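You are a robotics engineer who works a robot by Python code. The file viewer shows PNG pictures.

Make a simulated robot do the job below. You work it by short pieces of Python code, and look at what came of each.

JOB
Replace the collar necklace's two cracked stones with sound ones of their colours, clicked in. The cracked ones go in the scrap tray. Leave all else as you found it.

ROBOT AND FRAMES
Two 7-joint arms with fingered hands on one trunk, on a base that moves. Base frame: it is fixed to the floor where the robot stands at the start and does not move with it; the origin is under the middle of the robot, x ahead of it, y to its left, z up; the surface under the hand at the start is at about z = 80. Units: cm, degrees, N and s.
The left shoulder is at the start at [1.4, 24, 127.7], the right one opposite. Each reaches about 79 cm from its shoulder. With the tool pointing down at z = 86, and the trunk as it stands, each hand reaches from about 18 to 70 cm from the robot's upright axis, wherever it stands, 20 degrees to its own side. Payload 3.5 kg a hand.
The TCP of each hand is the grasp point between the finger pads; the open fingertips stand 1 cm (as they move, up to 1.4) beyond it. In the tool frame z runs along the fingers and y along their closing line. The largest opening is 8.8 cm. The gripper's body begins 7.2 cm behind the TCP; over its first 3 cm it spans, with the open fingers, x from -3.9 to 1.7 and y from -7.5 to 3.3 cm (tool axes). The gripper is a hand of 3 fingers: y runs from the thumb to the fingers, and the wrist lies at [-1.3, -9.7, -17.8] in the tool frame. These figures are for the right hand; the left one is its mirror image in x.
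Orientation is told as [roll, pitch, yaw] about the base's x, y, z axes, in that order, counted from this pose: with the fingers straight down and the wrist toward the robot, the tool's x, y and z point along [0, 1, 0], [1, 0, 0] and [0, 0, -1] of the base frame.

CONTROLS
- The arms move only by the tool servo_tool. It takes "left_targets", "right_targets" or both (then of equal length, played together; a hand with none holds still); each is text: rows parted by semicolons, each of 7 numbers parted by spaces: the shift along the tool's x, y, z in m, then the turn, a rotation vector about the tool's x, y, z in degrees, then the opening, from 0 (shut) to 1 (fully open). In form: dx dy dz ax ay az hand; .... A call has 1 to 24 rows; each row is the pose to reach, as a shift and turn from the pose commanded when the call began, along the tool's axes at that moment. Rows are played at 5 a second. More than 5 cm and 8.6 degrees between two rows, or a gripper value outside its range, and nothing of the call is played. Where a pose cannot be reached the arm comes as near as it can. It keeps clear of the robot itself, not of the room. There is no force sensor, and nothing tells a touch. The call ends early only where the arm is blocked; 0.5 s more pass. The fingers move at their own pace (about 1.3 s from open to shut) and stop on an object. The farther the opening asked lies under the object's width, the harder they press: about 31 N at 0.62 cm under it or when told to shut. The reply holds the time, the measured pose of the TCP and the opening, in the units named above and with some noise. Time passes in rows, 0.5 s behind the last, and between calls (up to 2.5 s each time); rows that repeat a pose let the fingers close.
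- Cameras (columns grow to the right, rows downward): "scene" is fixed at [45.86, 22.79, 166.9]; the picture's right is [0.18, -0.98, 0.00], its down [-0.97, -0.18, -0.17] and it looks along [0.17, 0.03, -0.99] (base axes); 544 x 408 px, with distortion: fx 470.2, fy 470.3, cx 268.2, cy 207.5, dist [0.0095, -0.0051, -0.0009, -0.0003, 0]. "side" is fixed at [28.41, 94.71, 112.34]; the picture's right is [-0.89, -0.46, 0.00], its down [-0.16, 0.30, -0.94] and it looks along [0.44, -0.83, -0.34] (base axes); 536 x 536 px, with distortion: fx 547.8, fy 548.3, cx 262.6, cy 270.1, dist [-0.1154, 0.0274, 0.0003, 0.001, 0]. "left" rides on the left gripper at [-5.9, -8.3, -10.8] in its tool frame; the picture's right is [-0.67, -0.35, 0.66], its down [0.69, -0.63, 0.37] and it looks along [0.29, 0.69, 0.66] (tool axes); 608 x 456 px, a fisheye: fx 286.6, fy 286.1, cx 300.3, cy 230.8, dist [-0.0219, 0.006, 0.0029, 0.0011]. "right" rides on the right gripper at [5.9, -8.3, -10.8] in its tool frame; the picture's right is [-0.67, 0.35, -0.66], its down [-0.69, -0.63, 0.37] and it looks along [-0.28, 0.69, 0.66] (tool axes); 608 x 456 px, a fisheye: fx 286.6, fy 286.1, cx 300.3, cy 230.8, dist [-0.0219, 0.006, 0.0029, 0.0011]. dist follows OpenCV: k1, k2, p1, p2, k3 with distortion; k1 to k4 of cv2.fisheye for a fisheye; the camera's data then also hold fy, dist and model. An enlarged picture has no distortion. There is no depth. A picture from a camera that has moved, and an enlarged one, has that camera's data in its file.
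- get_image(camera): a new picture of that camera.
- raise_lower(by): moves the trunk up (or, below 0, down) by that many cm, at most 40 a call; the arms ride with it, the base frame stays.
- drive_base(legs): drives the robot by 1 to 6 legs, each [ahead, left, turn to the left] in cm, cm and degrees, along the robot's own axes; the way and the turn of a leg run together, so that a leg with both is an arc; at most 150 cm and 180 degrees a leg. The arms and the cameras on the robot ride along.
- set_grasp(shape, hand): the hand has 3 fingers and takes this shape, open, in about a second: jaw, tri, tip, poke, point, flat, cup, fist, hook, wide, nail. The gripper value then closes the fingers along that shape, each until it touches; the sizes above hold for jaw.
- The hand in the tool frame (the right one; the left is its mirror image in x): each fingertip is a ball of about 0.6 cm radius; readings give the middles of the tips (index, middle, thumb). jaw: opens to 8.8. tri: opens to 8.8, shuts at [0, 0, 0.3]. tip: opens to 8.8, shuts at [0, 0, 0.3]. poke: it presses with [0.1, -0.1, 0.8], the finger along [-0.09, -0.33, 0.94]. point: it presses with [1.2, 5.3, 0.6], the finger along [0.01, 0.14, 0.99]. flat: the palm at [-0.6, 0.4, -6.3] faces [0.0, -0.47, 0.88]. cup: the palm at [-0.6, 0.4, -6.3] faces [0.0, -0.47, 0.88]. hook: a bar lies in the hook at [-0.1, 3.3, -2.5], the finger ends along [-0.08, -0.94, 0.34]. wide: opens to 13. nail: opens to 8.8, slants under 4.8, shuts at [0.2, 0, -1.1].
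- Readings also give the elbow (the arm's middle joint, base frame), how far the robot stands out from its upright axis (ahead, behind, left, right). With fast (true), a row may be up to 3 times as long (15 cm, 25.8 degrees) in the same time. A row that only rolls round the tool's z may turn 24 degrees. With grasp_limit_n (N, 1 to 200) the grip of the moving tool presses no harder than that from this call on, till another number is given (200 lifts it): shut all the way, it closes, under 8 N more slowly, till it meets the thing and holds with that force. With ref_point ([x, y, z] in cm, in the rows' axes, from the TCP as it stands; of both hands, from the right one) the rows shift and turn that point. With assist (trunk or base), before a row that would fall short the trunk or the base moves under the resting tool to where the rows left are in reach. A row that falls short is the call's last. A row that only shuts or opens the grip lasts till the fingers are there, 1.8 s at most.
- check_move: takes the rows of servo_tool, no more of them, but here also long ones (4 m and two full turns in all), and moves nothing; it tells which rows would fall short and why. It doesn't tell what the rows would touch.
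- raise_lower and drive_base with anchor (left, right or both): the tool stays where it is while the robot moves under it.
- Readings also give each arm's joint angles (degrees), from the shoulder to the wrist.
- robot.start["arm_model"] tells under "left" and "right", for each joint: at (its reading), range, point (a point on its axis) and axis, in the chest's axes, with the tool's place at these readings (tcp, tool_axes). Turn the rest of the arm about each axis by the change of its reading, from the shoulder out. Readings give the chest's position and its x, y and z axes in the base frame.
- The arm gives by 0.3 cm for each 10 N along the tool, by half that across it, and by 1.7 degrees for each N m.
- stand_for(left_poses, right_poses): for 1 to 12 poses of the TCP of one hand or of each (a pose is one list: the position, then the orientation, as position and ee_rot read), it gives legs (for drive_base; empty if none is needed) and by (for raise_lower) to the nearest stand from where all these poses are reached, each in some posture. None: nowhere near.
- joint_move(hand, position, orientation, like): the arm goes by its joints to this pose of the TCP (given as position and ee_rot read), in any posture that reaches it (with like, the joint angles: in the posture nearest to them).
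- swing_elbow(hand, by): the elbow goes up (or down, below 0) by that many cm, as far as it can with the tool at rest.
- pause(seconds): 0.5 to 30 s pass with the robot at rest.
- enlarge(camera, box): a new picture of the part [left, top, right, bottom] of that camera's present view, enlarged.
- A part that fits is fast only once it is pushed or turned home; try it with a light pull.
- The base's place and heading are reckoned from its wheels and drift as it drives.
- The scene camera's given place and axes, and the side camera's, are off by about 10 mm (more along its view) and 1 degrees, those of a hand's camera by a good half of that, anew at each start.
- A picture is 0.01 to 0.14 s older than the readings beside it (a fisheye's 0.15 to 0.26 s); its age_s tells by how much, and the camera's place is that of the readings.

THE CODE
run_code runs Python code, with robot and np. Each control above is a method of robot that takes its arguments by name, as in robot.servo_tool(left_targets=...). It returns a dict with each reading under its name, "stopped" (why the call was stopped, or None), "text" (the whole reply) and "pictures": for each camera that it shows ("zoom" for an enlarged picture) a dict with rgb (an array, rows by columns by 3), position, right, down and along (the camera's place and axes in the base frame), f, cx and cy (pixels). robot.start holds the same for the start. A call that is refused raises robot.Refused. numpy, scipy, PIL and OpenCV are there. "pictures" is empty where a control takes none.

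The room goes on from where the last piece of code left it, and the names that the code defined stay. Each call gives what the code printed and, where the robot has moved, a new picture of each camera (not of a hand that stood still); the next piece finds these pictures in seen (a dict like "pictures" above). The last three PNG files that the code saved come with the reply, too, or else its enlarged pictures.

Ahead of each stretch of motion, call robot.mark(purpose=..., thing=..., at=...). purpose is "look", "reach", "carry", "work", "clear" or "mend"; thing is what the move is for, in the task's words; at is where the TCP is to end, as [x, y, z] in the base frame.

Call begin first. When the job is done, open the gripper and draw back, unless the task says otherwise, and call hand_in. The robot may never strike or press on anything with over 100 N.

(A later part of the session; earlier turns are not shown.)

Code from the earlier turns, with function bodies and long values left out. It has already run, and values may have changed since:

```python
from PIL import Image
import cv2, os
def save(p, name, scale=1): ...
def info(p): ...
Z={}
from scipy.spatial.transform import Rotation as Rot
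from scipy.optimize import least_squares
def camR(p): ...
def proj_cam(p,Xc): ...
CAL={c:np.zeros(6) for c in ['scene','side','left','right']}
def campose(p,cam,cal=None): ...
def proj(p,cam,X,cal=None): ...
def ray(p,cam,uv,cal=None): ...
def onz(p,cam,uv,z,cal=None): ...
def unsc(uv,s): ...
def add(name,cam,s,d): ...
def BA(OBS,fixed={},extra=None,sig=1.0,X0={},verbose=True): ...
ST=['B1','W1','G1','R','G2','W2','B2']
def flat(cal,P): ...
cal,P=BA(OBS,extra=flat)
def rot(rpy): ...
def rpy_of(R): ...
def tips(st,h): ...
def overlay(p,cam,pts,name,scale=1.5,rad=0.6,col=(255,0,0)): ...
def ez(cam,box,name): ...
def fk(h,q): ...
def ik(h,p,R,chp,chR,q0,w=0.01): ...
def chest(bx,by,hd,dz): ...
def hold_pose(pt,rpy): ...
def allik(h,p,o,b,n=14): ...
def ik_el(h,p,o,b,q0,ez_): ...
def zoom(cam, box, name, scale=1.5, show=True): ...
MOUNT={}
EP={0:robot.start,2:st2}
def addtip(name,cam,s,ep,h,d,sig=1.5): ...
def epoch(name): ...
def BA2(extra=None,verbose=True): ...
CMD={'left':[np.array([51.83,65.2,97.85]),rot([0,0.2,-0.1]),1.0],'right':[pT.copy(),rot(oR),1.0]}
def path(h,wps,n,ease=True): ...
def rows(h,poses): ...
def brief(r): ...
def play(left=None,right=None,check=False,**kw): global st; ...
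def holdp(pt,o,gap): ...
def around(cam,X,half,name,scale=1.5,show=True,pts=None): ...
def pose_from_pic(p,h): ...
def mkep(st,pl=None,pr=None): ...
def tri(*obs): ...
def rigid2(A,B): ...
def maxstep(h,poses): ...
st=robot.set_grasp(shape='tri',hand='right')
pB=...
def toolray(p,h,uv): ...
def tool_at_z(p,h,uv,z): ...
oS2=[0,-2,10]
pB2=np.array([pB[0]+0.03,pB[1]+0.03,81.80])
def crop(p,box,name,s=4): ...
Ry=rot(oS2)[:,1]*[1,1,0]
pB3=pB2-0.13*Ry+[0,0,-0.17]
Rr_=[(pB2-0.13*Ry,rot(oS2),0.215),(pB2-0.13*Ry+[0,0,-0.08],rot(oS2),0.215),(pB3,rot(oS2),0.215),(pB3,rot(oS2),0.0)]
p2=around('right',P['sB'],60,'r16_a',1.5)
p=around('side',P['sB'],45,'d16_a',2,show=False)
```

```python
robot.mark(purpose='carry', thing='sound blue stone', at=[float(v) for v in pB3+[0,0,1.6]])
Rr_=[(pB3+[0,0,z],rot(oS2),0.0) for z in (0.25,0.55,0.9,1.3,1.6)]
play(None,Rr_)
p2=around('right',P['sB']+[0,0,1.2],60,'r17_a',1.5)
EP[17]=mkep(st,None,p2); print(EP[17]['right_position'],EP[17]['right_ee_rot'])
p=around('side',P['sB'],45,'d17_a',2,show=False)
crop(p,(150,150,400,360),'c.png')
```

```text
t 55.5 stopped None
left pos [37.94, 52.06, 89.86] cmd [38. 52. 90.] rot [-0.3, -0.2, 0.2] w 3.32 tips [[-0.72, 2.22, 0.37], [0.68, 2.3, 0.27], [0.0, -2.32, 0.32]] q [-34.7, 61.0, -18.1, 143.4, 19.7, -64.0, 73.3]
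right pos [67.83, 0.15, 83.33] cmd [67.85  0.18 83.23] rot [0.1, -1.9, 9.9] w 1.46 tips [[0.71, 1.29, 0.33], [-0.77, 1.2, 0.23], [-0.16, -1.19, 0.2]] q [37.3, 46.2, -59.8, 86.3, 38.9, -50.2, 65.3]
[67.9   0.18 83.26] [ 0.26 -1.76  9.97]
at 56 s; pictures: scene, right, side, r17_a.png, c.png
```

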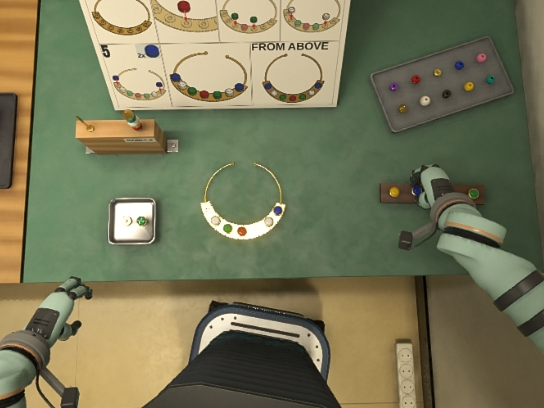

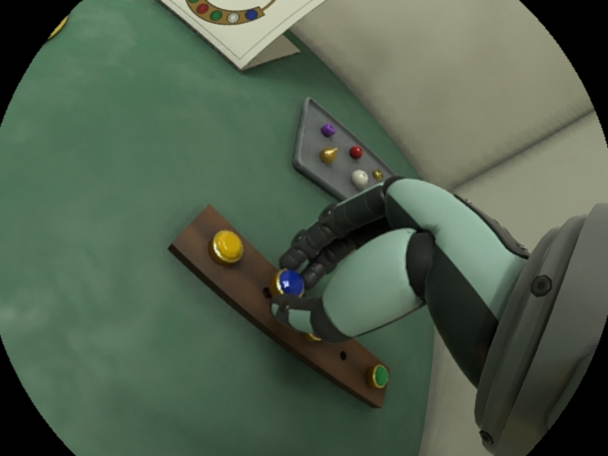

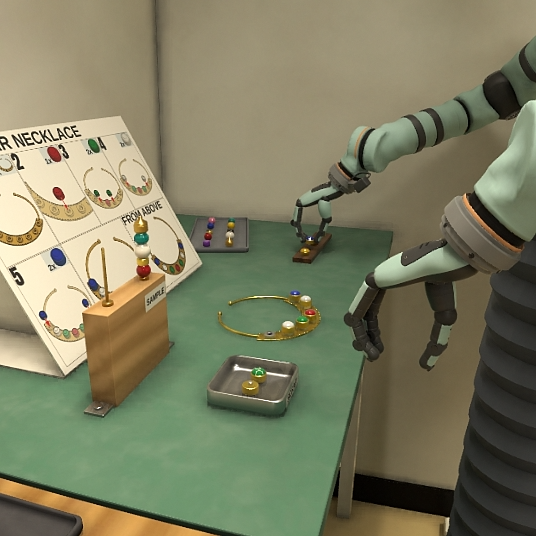

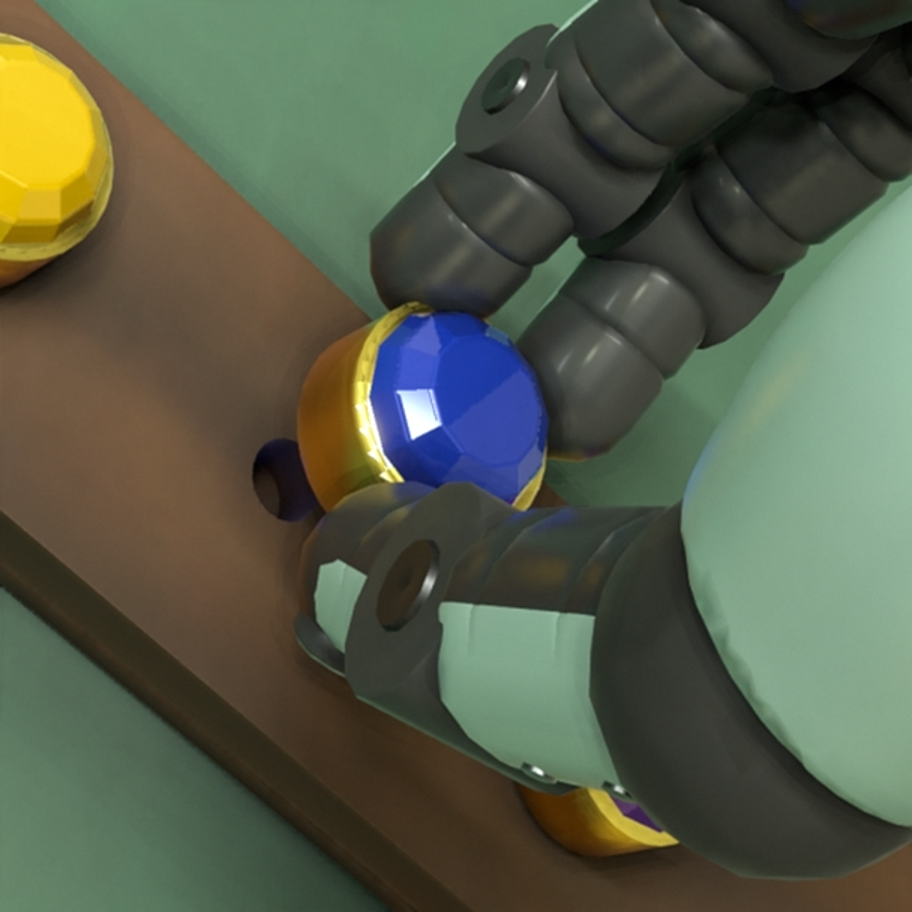

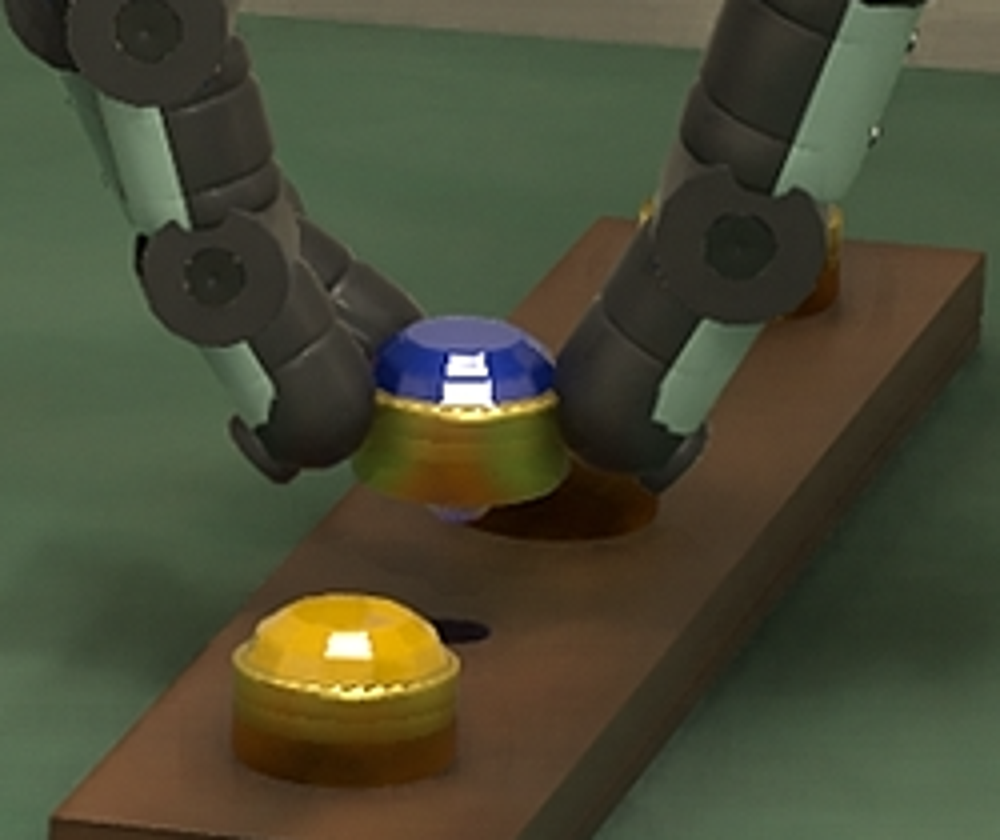

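```python
def facet(p,h,uv,z): return tool_at_z(p,h,uv,z)
print([facet(Z['r16_a'],'right',unsc((460,410),1.5),z) for z in(-0.18,)],[facet(Z['r17_a'],'right',unsc((492,400),1.5),z) for z in(-0.18,)])
N12={k:onz(Z['s12_n'],'scene',unsc(uv,2),81.81) for k,uv in dict(W1=(206,424),G1=(353,519),R=(524,553),W2=(846,438),B2=(955,303)).items()}
N0={k:onz(Z['s0_neck'],'scene',unsc(uv,2),81.81) for k,uv in dict(W1=(208,546),G1=(354,644),R=(524,680),W2=(850,570),B2=(961,440)).items()}
T12=rigid2([N0[k] for k in N12],[N12[k] for k in N12]); Q={k:T12(P[k]) for k in ST}; print(Q)
sockB=onz(Z['s12_n'],'scene',unsc((116,299),2),80.6); sockG=onz(Z['s12_n'],'scene',unsc((697,535),2),80.6); print(sockB,sockG)
print(tri(('s12_n','scene',2,(116,299)),('d12_n','side',2,(290,755))))
oI=[0,-2,-3]
inh=facet(Z['r17_a'],'right',unsc((492,400),1.5),-0.18)
pI=np.r_[sockB[:2],80.6+0.4+1.53]-rot(oI)@inh
print(pI)
Rr_=path('right',[([67.3,2,86],oS2,0),([62.5,20,87.3],[0,-2,3],0),(pI+[0.2,-0.8,2.3],oI,0),(pI,oI,0)],19)
print(maxstep('right',Rr_))
r=play(None,Rr_,check=True)
if 'every row is in reach' in r['text']:
    robot.mark(purpose='carry', thing='sound blue stone', at=[float(v) for v in pI])
    play(None,Rr_)
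    around('right',sockB+[0,0,1],55,'r18_a',1.5)
    around('side',sockB+[0,0,1],45,'d18_a',2)
    around('left',sockB+[0,0,1],40,'l18_a',1.5)
```

```text
[array([ 0.08,  0.19, -0.18])] [array([ 0.02,  0.25, -0.18])]
turn 1.0856846317454982 res 0.028427302313538405
{'B1': array([58.28, 36.81, 81.82]), 'W1': array([56.5 , 34.87, 81.78]), 'G1': array([55.52, 32.44, 81.8 ]), 'R': array([55.46, 29.82, 81.81]), 'G2': array([56.35, 27.37, 81.82]), 'W2': array([58.07, 25.37, 81.81]), 'B2': array([60.37, 24.16, 81.8 ])}
[58.33 36.81 80.6 ] [56.34 27.36 80.6 ]
(array([58.33, 36.81, 80.61]), [0.002, 0.002])
[58.08 36.81 82.34]
(np.float64(3.9115325594574974), np.float64(1.649402881635371))
every row is in reach
right fingertips at the last pose, as now bent (base frame): [[59.4, 37.4, 82.1], [59.2, 35.9, 82.1], [56.9, 36.8, 82.1]]
t 59.8 stopped None
left pos [37.88, 52.11, 89.88] cmd [38. 52. 90.] rot [-0.4, -0.3, 0.2] w 3.32 tips [[-0.72, 2.22, 0.37], [0.68, 2.3, 0.27], [0.0, -2.32, 0.32]] q [-34.6, 60.9, -18.2, 143.4, 19.6, -64.3, 73.3]
right pos [58.04, 36.98, 82.36] cmd [58.08 36.81 82.34] rot [-0.1, -1.9, -2.8] w 1.17 tips [[0.71, 1.29, 0.33], [-0.77, 1.2, 0.23], [-0.16, -1.19, 0.2]] q [53.8, -10.6, -79.8, 55.3, 34.9, -87.4, 118.8]
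at 60 s; pictures: scene, right, side, r18_a.png, d18_a.png, l18_a.png
```

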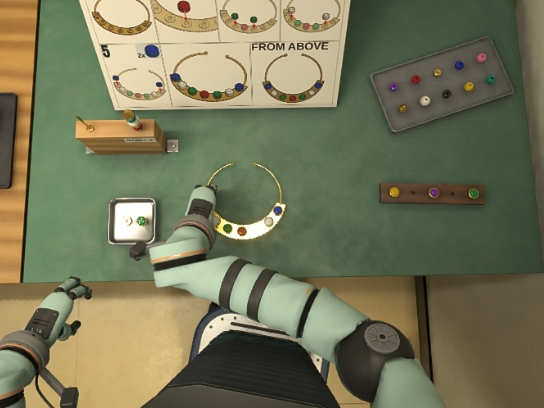

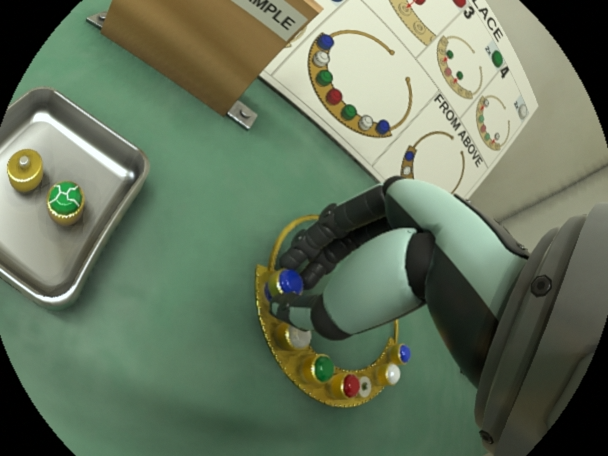

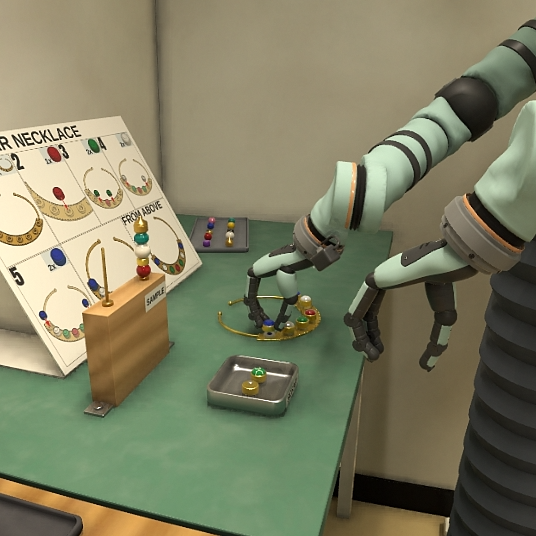

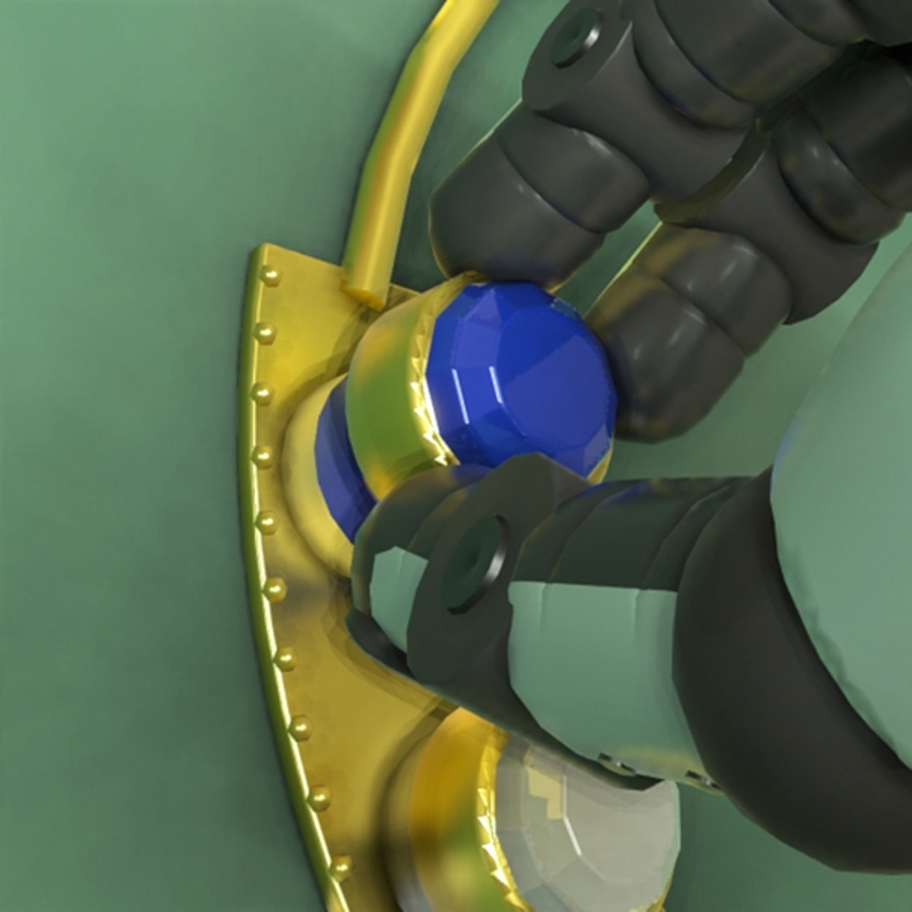

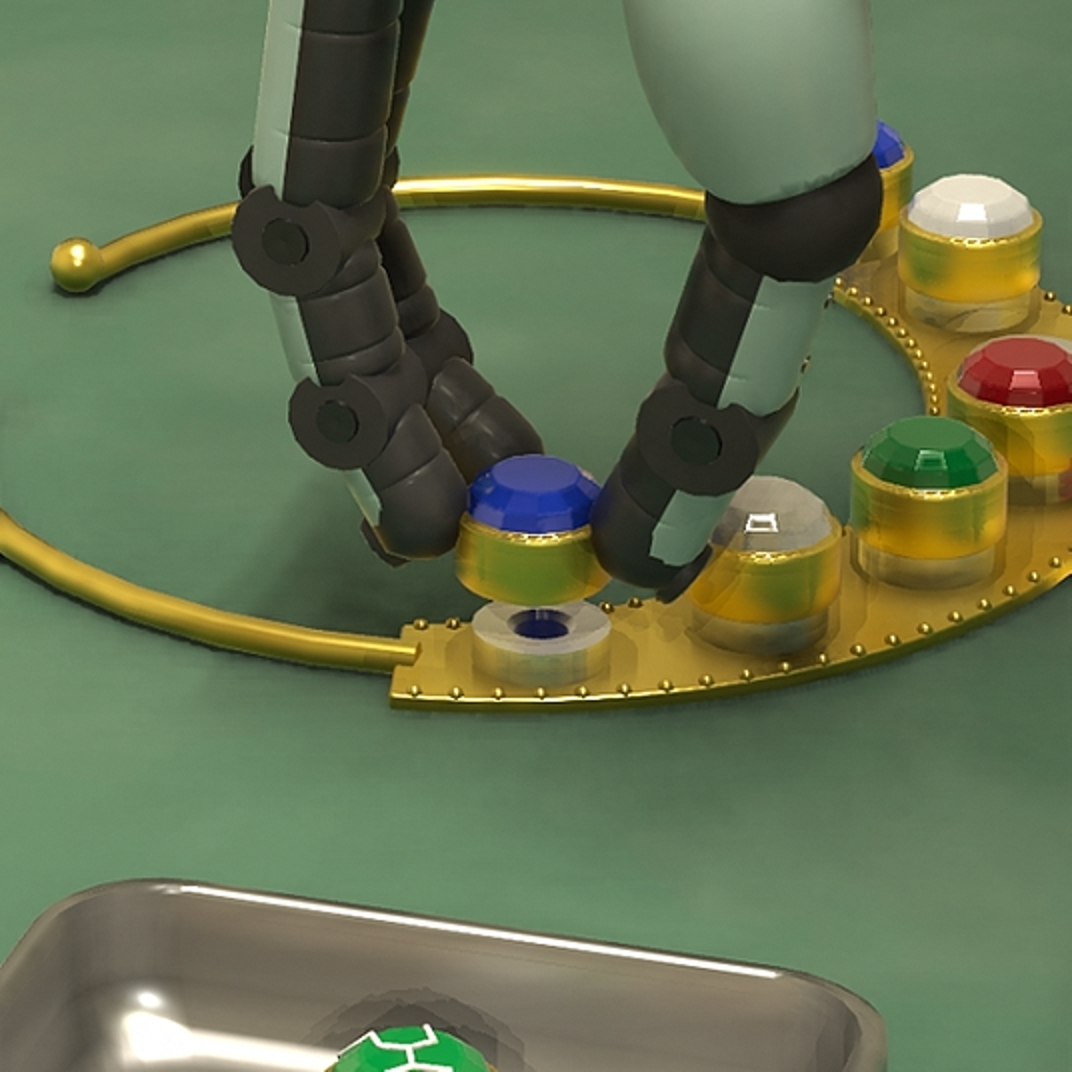

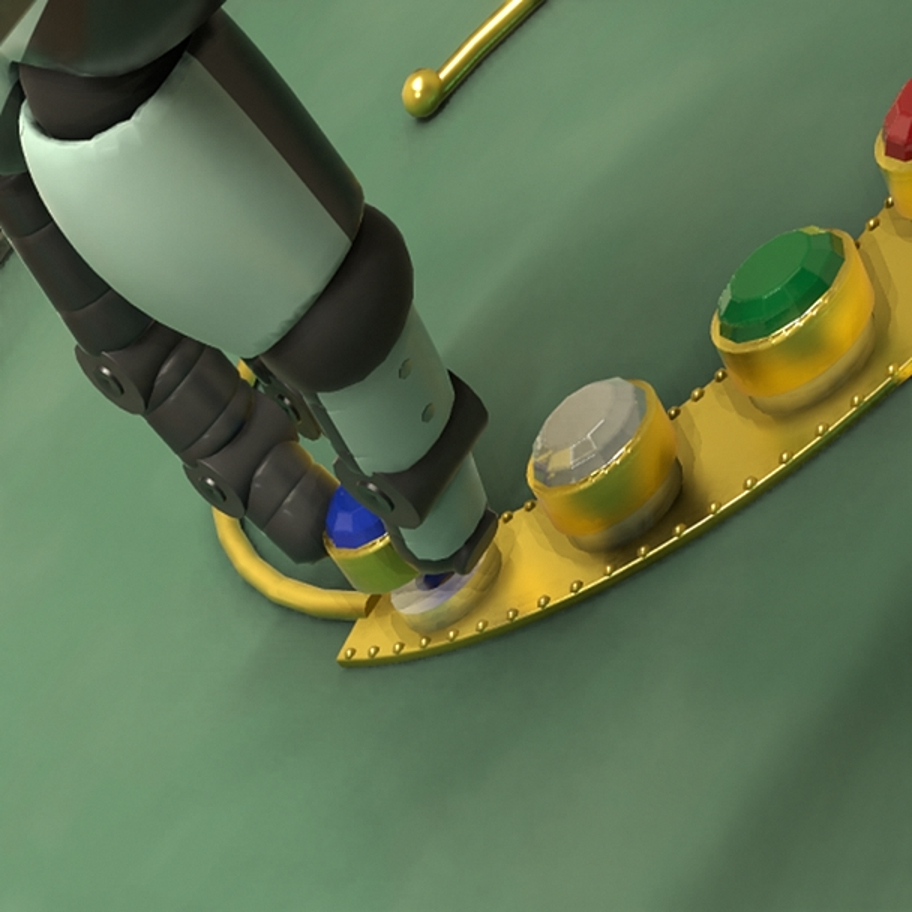

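```python
def circ(c,r,ax=(0,0,1),n=72):
    ax=np.array(ax,float); ax/=np.linalg.norm(ax); a=np.cross(ax,[1,0,0]); a/=np.linalg.norm(a); b=np.cross(ax,a); t=np.linspace(0,2*np.pi,n)
    return np.array(c)+r*(np.outer(np.cos(t),a)+np.outer(np.sin(t),b))
def stone_m(top,ax=(0,0,1)):
    ax=np.array(ax,float); ax/=np.linalg.norm(ax); top=np.array(top)
    return [circ(top,0.48,ax),circ(top-0.42*ax,0.9,ax),circ(top-1.16*ax,0.9,ax)]
def sock_m(c): return [circ(c,0.75),circ(c,0.38)]
def draw(name,cam,groups,out,center,half,off=(0,0),S_=900):
    p=Z[name]; c=proj(p,cam,center)[0]; x0=int(c[0]-half); y0=int(c[1]-half); s=S_/(2*half)
    im=Image.fromarray(p['rgb'].astype(np.uint8)).crop((x0,y0,x0+2*half,y0+2*half)).resize((S_,S_),Image.BICUBIC); im=np.ascontiguousarray(np.array(im))
    for curves,col in groups:
        for cv_ in curves:
            uv=(proj(p,cam,cv_)+off-[x0,y0]+0.5)*s-0.5
            for q in uv: cv2.circle(im,(int(round(q[0])),int(round(q[1]))),1,col,-1)
    Image.fromarray(im).save(out); return (x0,y0,s)
top,e=tri(('r18_a','right',1.5,(551,376)),('d18_a','side',2,(535,473))); print(top,e)
for nm,cam,uv,s in(('r18_a','right',(551,376),1.5),('d18_a','side',(535,473),2)): print(onz(Z[nm],cam,unsc(uv,s),82.53))
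g=[(stone_m(top),(255,0,0)),(sock_m(sockB)+stone_m(Q['W1']),(0,255,255))]
print(draw('r18_a','right',g,'a.png',sockB+[0,-0.5,0.8],240),draw('d18_a','side',g,'b.png',sockB+[-0.6,-0.5,0.6],130),draw('l18_a','left',g,'c.png',sockB+[-0.6,-0.5,0.6],150))
```

```text
[58.41 36.9  82.49] [0.019, 0.019]
[58.4  36.92 82.53]
[58.34 37.   82.53]
(96, 78, 1.875) (174, 154, 3.4615384615384617) (166, 202, 3.0)
at 60 s; pictures: a.png, b.png, c.png
```

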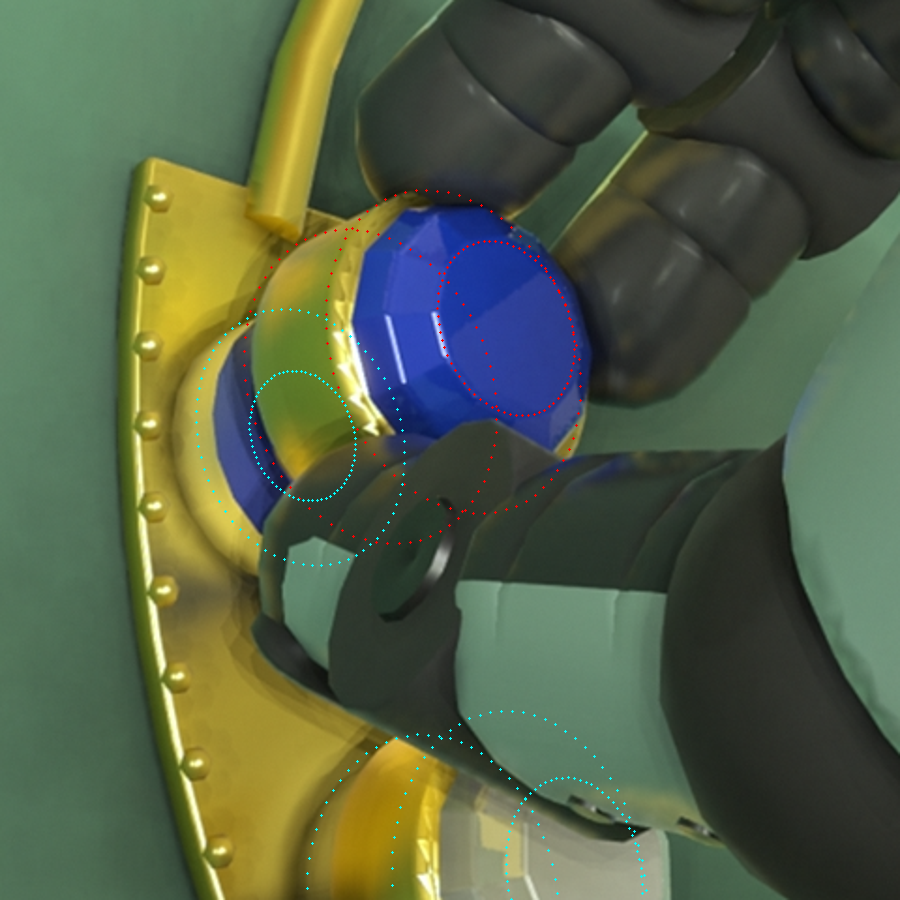

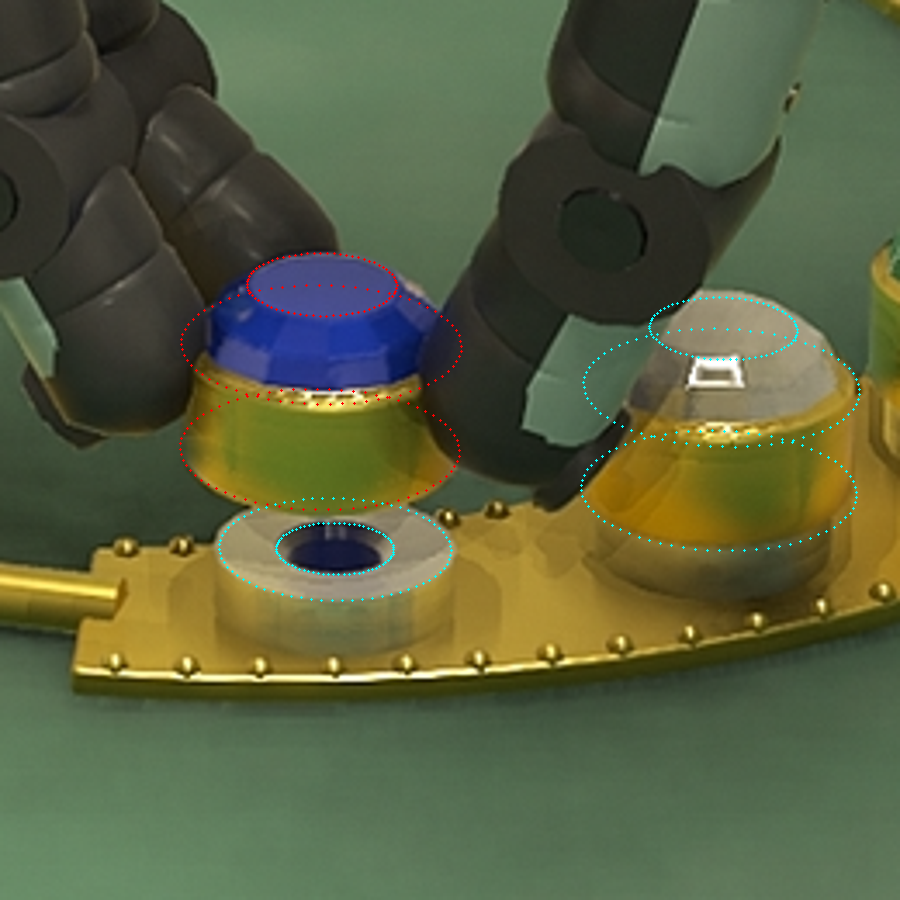

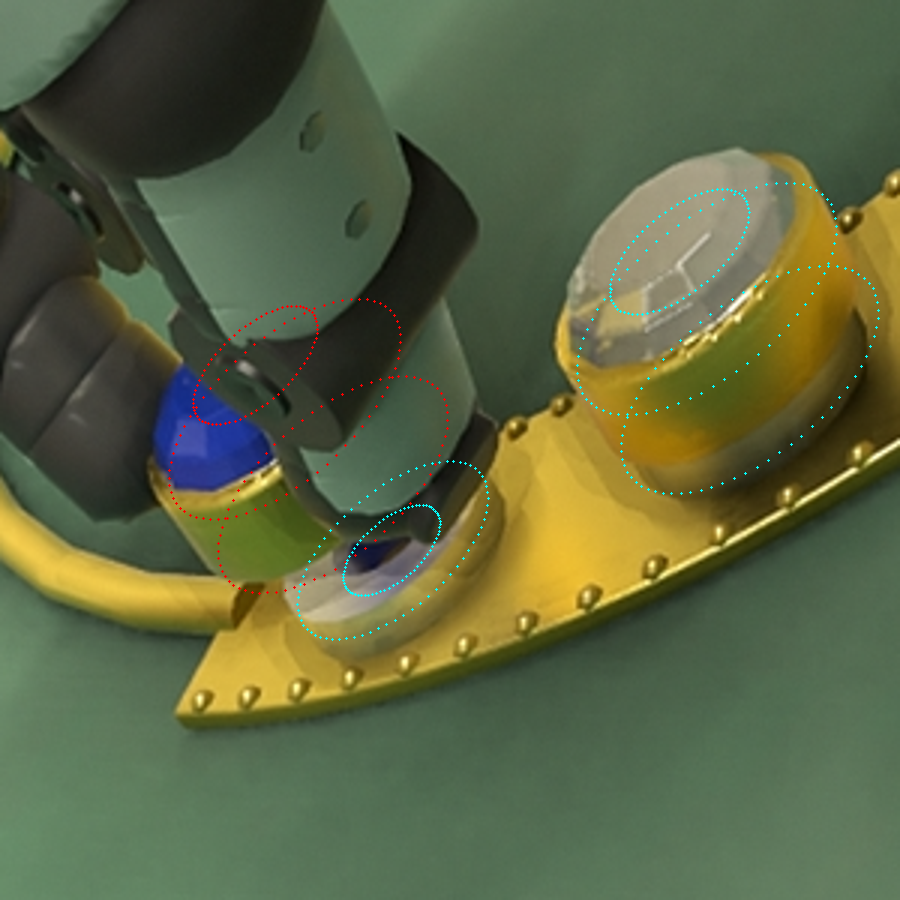

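```python
def cdist(curve_uv,pts):
    a=curve_uv[:-1]; b=curve_uv[1:]; out=[]
    for q in pts:
        d=b-a; t=np.clip(((q-a)*d).sum(1)/np.maximum((d*d).sum(1),1e-9),0,1); c=a+t[:,None]*d; k=np.argmin(np.linalg.norm(c-q,axis=1))
        out.append(np.cross(np.r_[d[k],0],np.r_[q-c[k],0])[2]/np.linalg.norm(d[k]))
    return np.array(out)
def fit_held(views,top0,tilt_sig=0.05):
    def res(x):
        top=x[:3]; ax=np.array([x[3],x[4],1.]); m=stone_m(top,ax); out=[x[3:5]/tilt_sig]
        for i,v in enumerate(views):
            p=Z[v['n']]; x0,y0,s=v['g']; off=x[5+2*i:7+2*i]; U=lambda pts:(np.array(pts,float)+0.5)/s-0.5+[x0,y0]
            for geo,pts in v['static']:
                if np.ndim(geo)==1: out.append((proj(p,v['c'],geo)[0]+off-U(pts))/1.5)
                else: out.append(cdist(proj(p,v['c'],geo)+off,U(pts))/1.5)
            for k,pts in v['held']:
                if k=='top': out.append((proj(p,v['c'],top)[0]+off-U(pts))/1.0)
                else: out.append(cdist(proj(p,v['c'],m[k])+off,U(pts))/1.5)
        return np.concatenate(out)
    s=least_squares(res,np.r_[top0,0,0,np.zeros(2*len(views))],loss='soft_l1')
    x=s.x; ax=np.array([x[3],x[4],1.]); ax/=np.linalg.norm(ax)
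    print('rms',np.sqrt(np.mean(s.fun**2)),'top',x[:3],'tilt deg',np.degrees(x[3:5]),'offs',x[5:],'peg tip',x[:3]-1.53*ax)
    return x[:3],ax,x[5:].reshape(-1,2)
W1m=stone_m(Q['W1'])
V=[dict(n='r18_a',c='right',g=(96,78,1.875),static=[(circ(sockB,0.75),[(249,326),(228,352),(216,395),(215,430),(224,475),(243,511),(262,535)]),(W1m[2],[(332,860),(340,810),(360,770),(395,742)]),(W1m[0],[(524,876),(535,897)])],
        held=[('top',(507,328)),(2,[(252,350),(258,305),(280,262),(320,232),(255,395),(270,445),(290,478)])]),
   dict(n='d18_a',c='side',g=(174,154,3.4615),static=[(sockB,(334,548))],held=[('top',(322,285)),(2,[(182,450),(200,480),(250,505),(320,516),(400,503),(445,478),(458,452)])]),
   dict(n='l18_a',c='left',g=(166,202,3.0),static=[(circ(sockB,0.75),[(283,590),(295,615),(330,622),(400,598),(450,555)]),(Q['W1'],(667,219))],held=[(2,[(207,560),(240,577),(285,569),(330,545)]),(1,[(150,470)])])]
top,ax,offs=fit_held(V,top)
print('peg - socket',top-1.53*ax-sockB)
g=[(stone_m(top,ax),(255,0,0)),(sock_m(sockB)+stone_m(Q['W1']),(0,255,255))]
draw('r18_a','right',g,'a.png',sockB+[0,-0.5,0.8],240,offs[0]);draw('d18_a','side',g,'b.png',sockB+[-0.6,-0.5,0.6],130,offs[1]);draw('l18_a','left',g,'c.png',sockB+[-0.6,-0.5,0.6],150,offs[2])
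```

```text
rms 0.9461254479881931 top [58.3  37.   82.54] tilt deg [-3.13  2.09] offs [ 9.26 -1.05 -1.26 -0.12 -4.21 -6.86] peg tip [58.38 36.95 81.01]
peg - socket [0.05 0.13 0.41]
at 60 s; pictures: a.png, b.png, c.png
```

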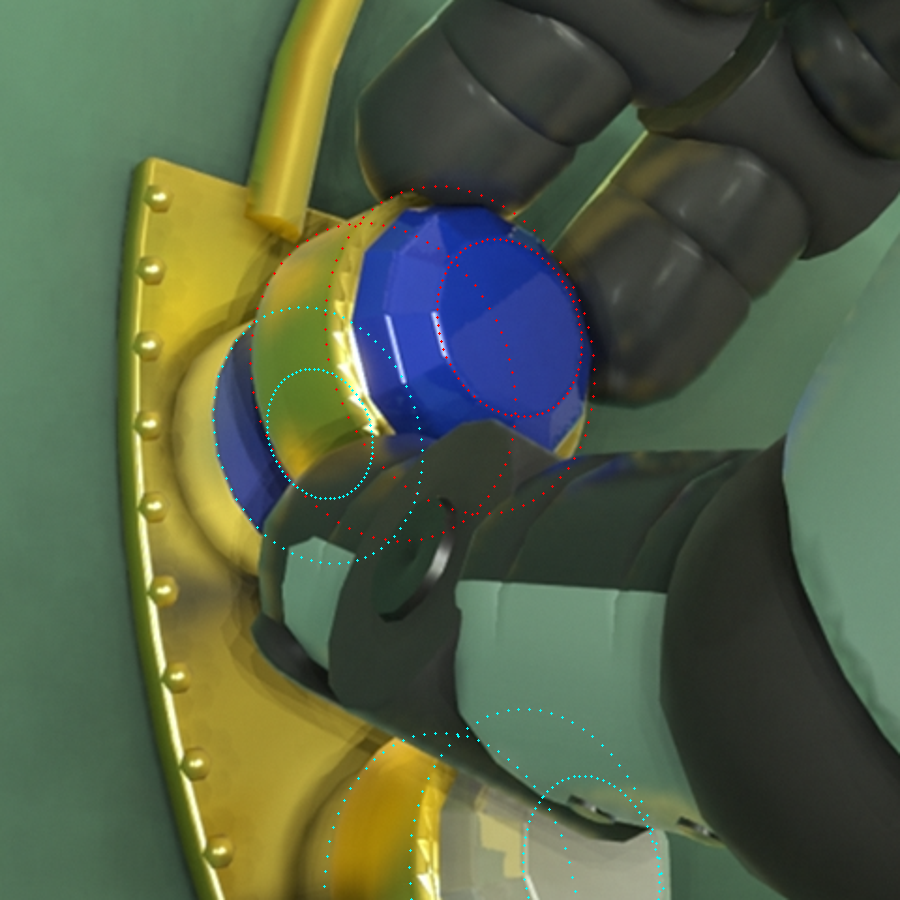

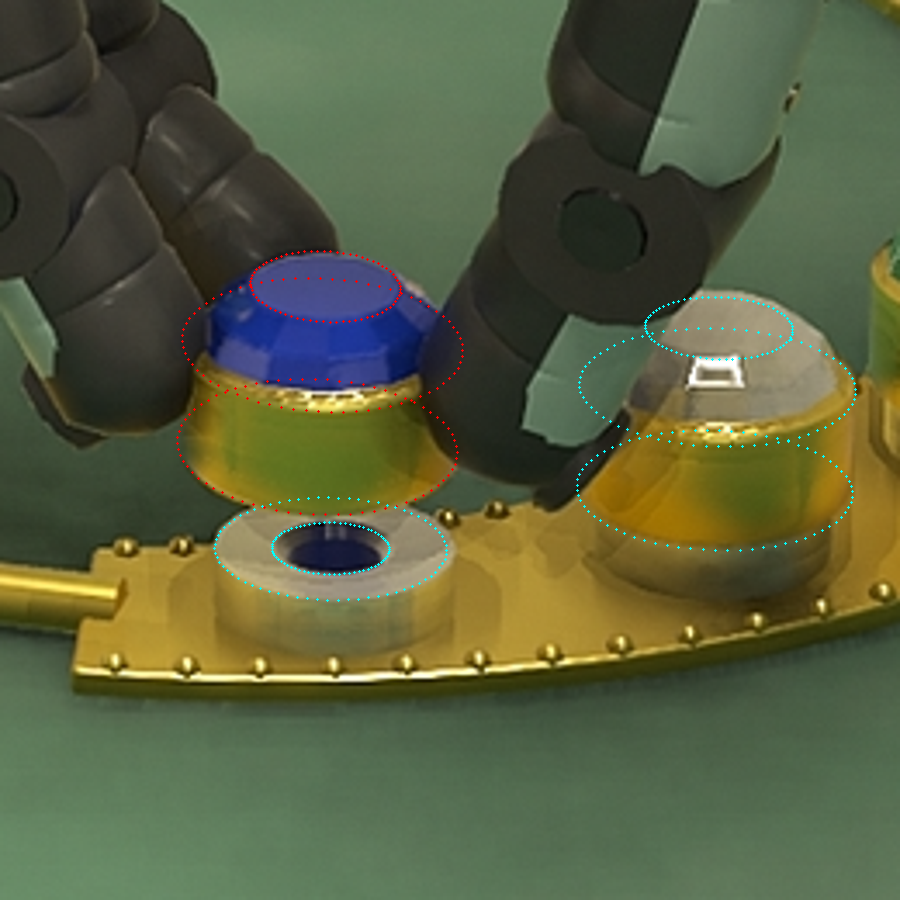

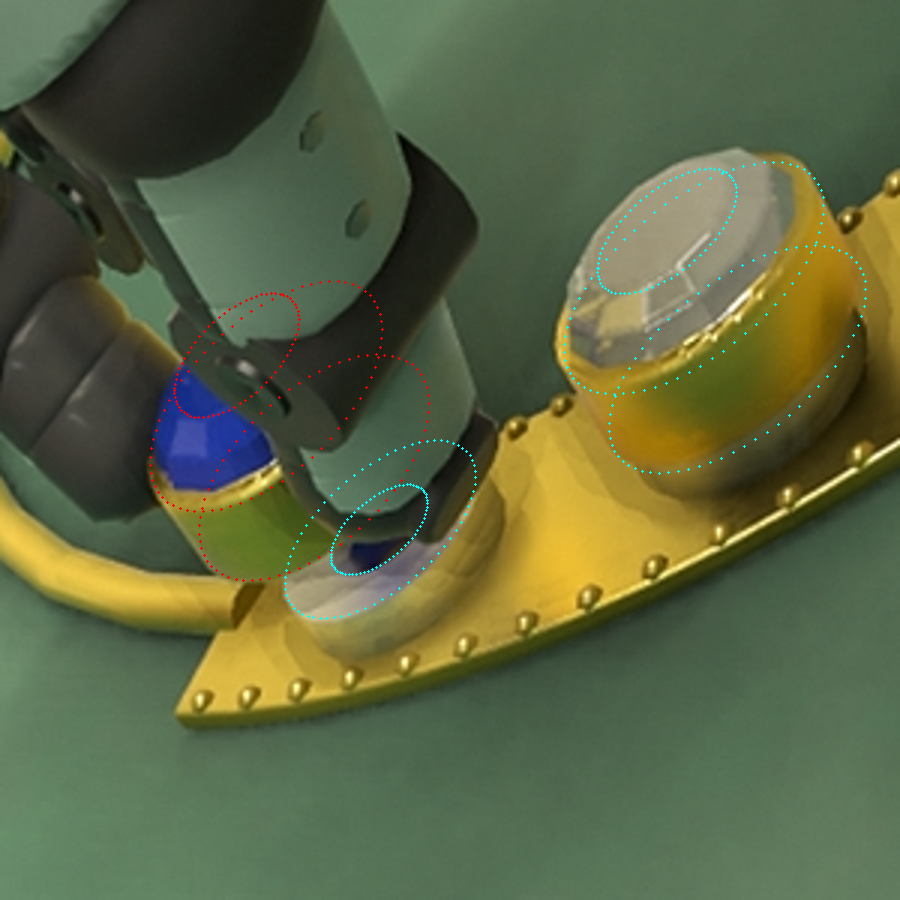

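```python
oI2=[0.8,-0.8,-3]
peg_t=np.array([inh[0],inh[1],1.35])
pegw=CMD['right'][0]+CMD['right'][1]@peg_t+[-0.06,-0.13,0]
def at_peg(pw,o): return pw-rot(o)@peg_t
robot.mark(purpose='work', thing='sound blue stone', at=[float(v) for v in at_peg(pegw-[0,0,0.62],oI2)])
Rr_=[(at_peg(pegw-[0,0,z],oI2),rot(oI2),0.0) for z in (0.1,0.25,0.42,0.62)]
play(None,Rr_)
around('right',sockB+[0,0,1],55,'r19_a',1.5)
p=around('side',sockB+[0,0,1],45,'d19_a',2,show=False); draw('d19_a','side',[],'b.png',sockB+[-0.6,-0.5,0.6],130)
p=around('left',sockB+[0,0,1],40,'l19_a',1.5,show=False); draw('l19_a','left',[],'c.png',sockB+[-0.6,-0.5,0.6],150)
```

```text
t 61.3 stopped None
left pos [37.88, 52.12, 89.88] cmd [38. 52. 90.] rot [-0.4, -0.3, 0.2] w 3.32 tips [[-0.72, 2.22, 0.37], [0.68, 2.3, 0.27], [0.0, -2.32, 0.32]] q [-34.6, 61.0, -18.1, 143.6, 19.7, -64.4, 73.4]
right pos [58.02, 36.54, 81.74] cmd [58.05 36.66 81.73] rot [0.6, -0.7, -2.8] w 1.24 tips [[0.71, 1.29, 0.33], [-0.77, 1.2, 0.23], [0.04, -1.21, 0.22]] q [58.4, -9.5, -86.5, 55.2, 42.0, -84.2, 122.4]
at 61 s; pictures: scene, right, side, r19_a.png, b.png, c.png
```

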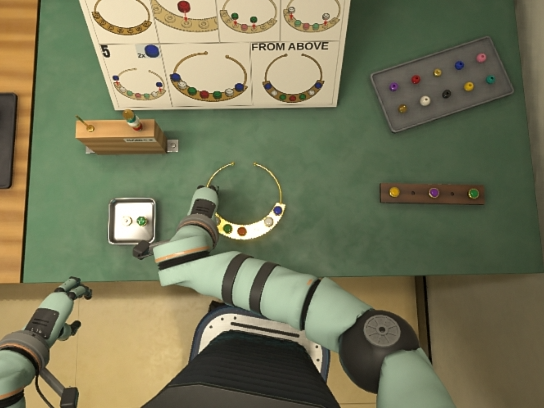

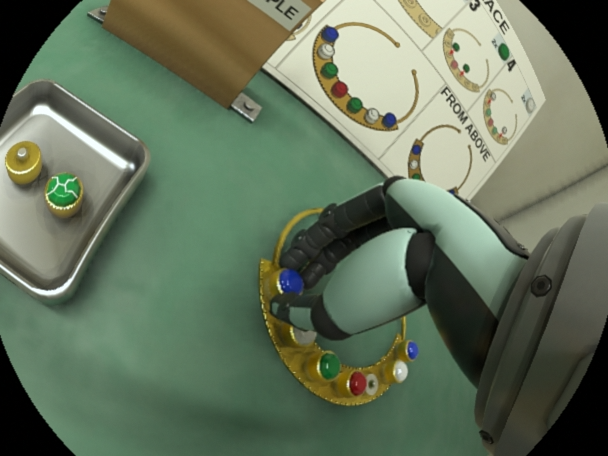

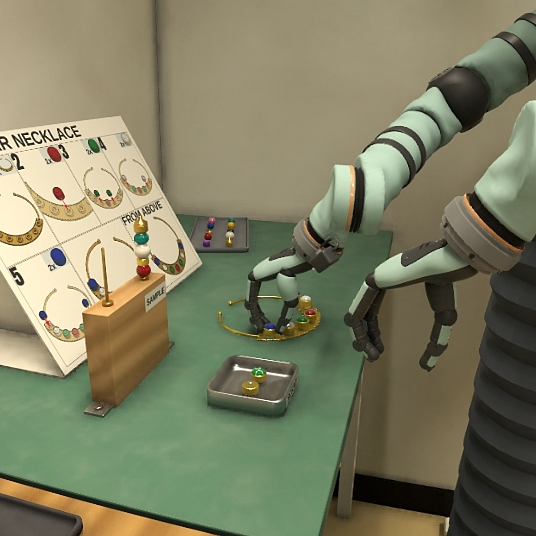

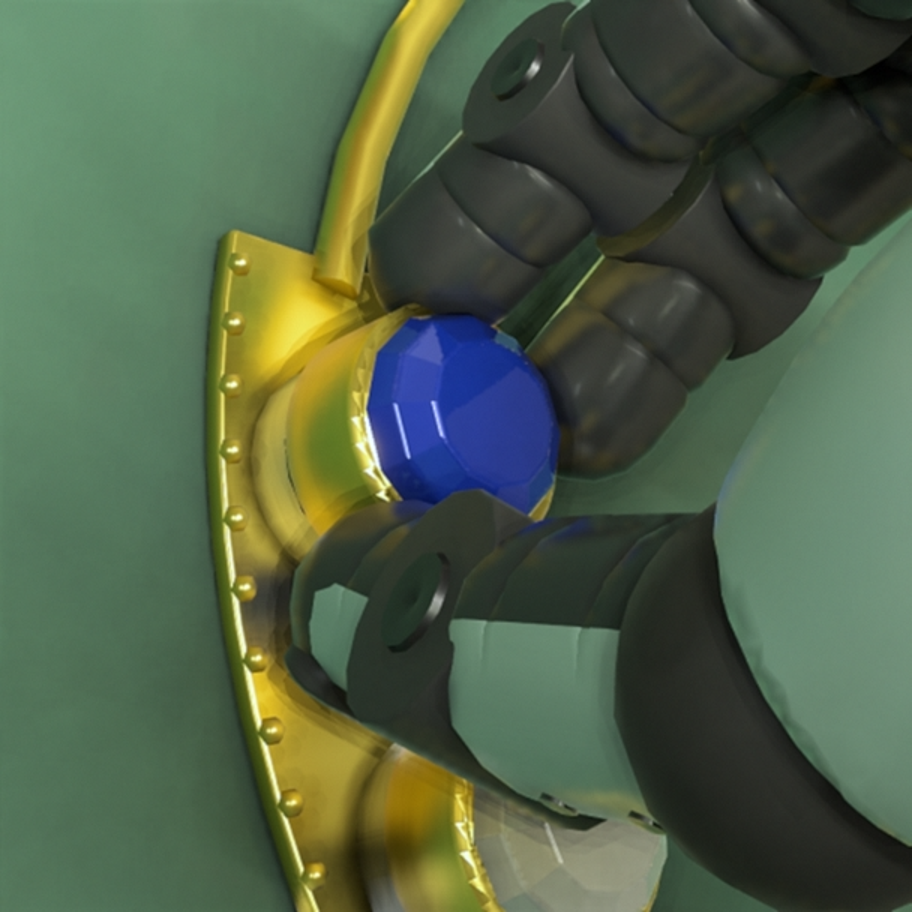

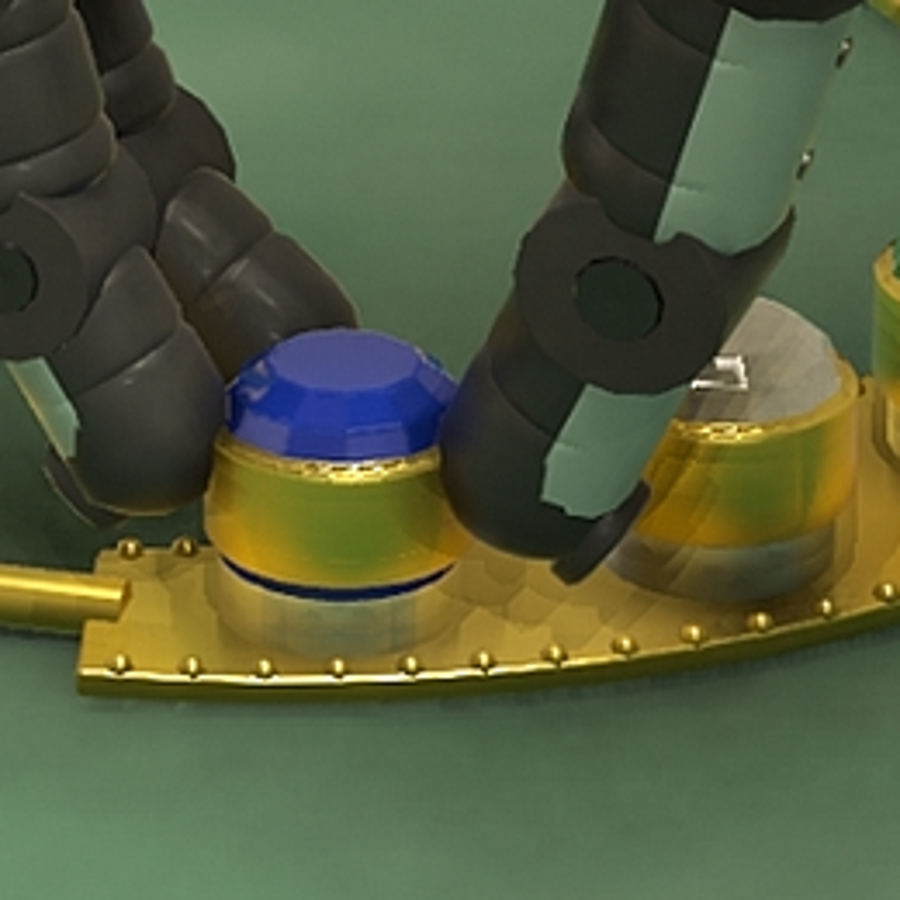

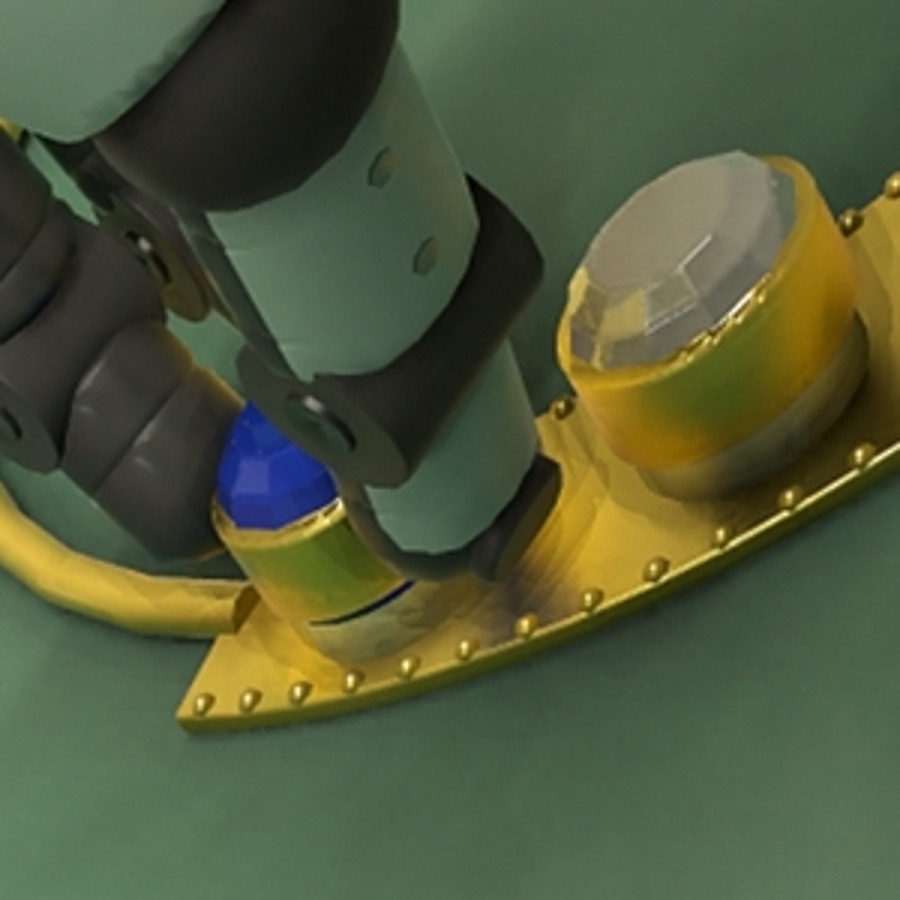

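```python
robot.mark(purpose='work', thing='sound blue stone', at=[float(v) for v in at_peg(pegw-[0,0,1.25],oI2)])
Rr_=[(at_peg(pegw-[0,0,z],oI2),rot(oI2),0.0) for z in (0.75,0.9,1.05,1.17,1.25)]
play(None,Rr_,grasp_limit_n=8)
p2=around('right',sockB+[0,0,1],55,'r20_a',1.5); print(pose_from_pic(p2,'right')[0])
p=around('side',sockB+[0,0,1],45,'d20_a',2,show=False); draw('d20_a','side',[(stone_m(Q['B1']),(255,0,0))],'b.png',sockB+[-0.6,-0.5,0.6],130)
p=around('left',sockB+[0,0,1],40,'l20_a',1.5,show=False); draw('l20_a','left',[],'c.png',sockB+[-0.6,-0.5,0.6],150)
```

```text
t 62.5 stopped None
left pos [37.88, 52.06, 89.88] cmd [38. 52. 90.] rot [-0.4, -0.3, 0.2] w 3.32 tips [[-0.72, 2.22, 0.37], [0.68, 2.3, 0.27], [0.0, -2.32, 0.32]] q [-34.6, 60.9, -18.1, 143.6, 19.7, -64.4, 73.3]
right pos [57.94, 36.7, 81.46] cmd [58.05 36.66 81.1 ] rot [0.7, -0.9, -2.8] w 1.32 tips [[0.71, 1.29, 0.33], [-0.67, 1.14, 0.29], [-0.03, -1.11, 0.22]] q [58.2, -9.9, -86.8, 54.2, 41.3, -83.3, 122.2]
[58.17 36.71 81.45]
at 63 s; pictures: scene, right, side, r20_a.png, b.png, c.png
```

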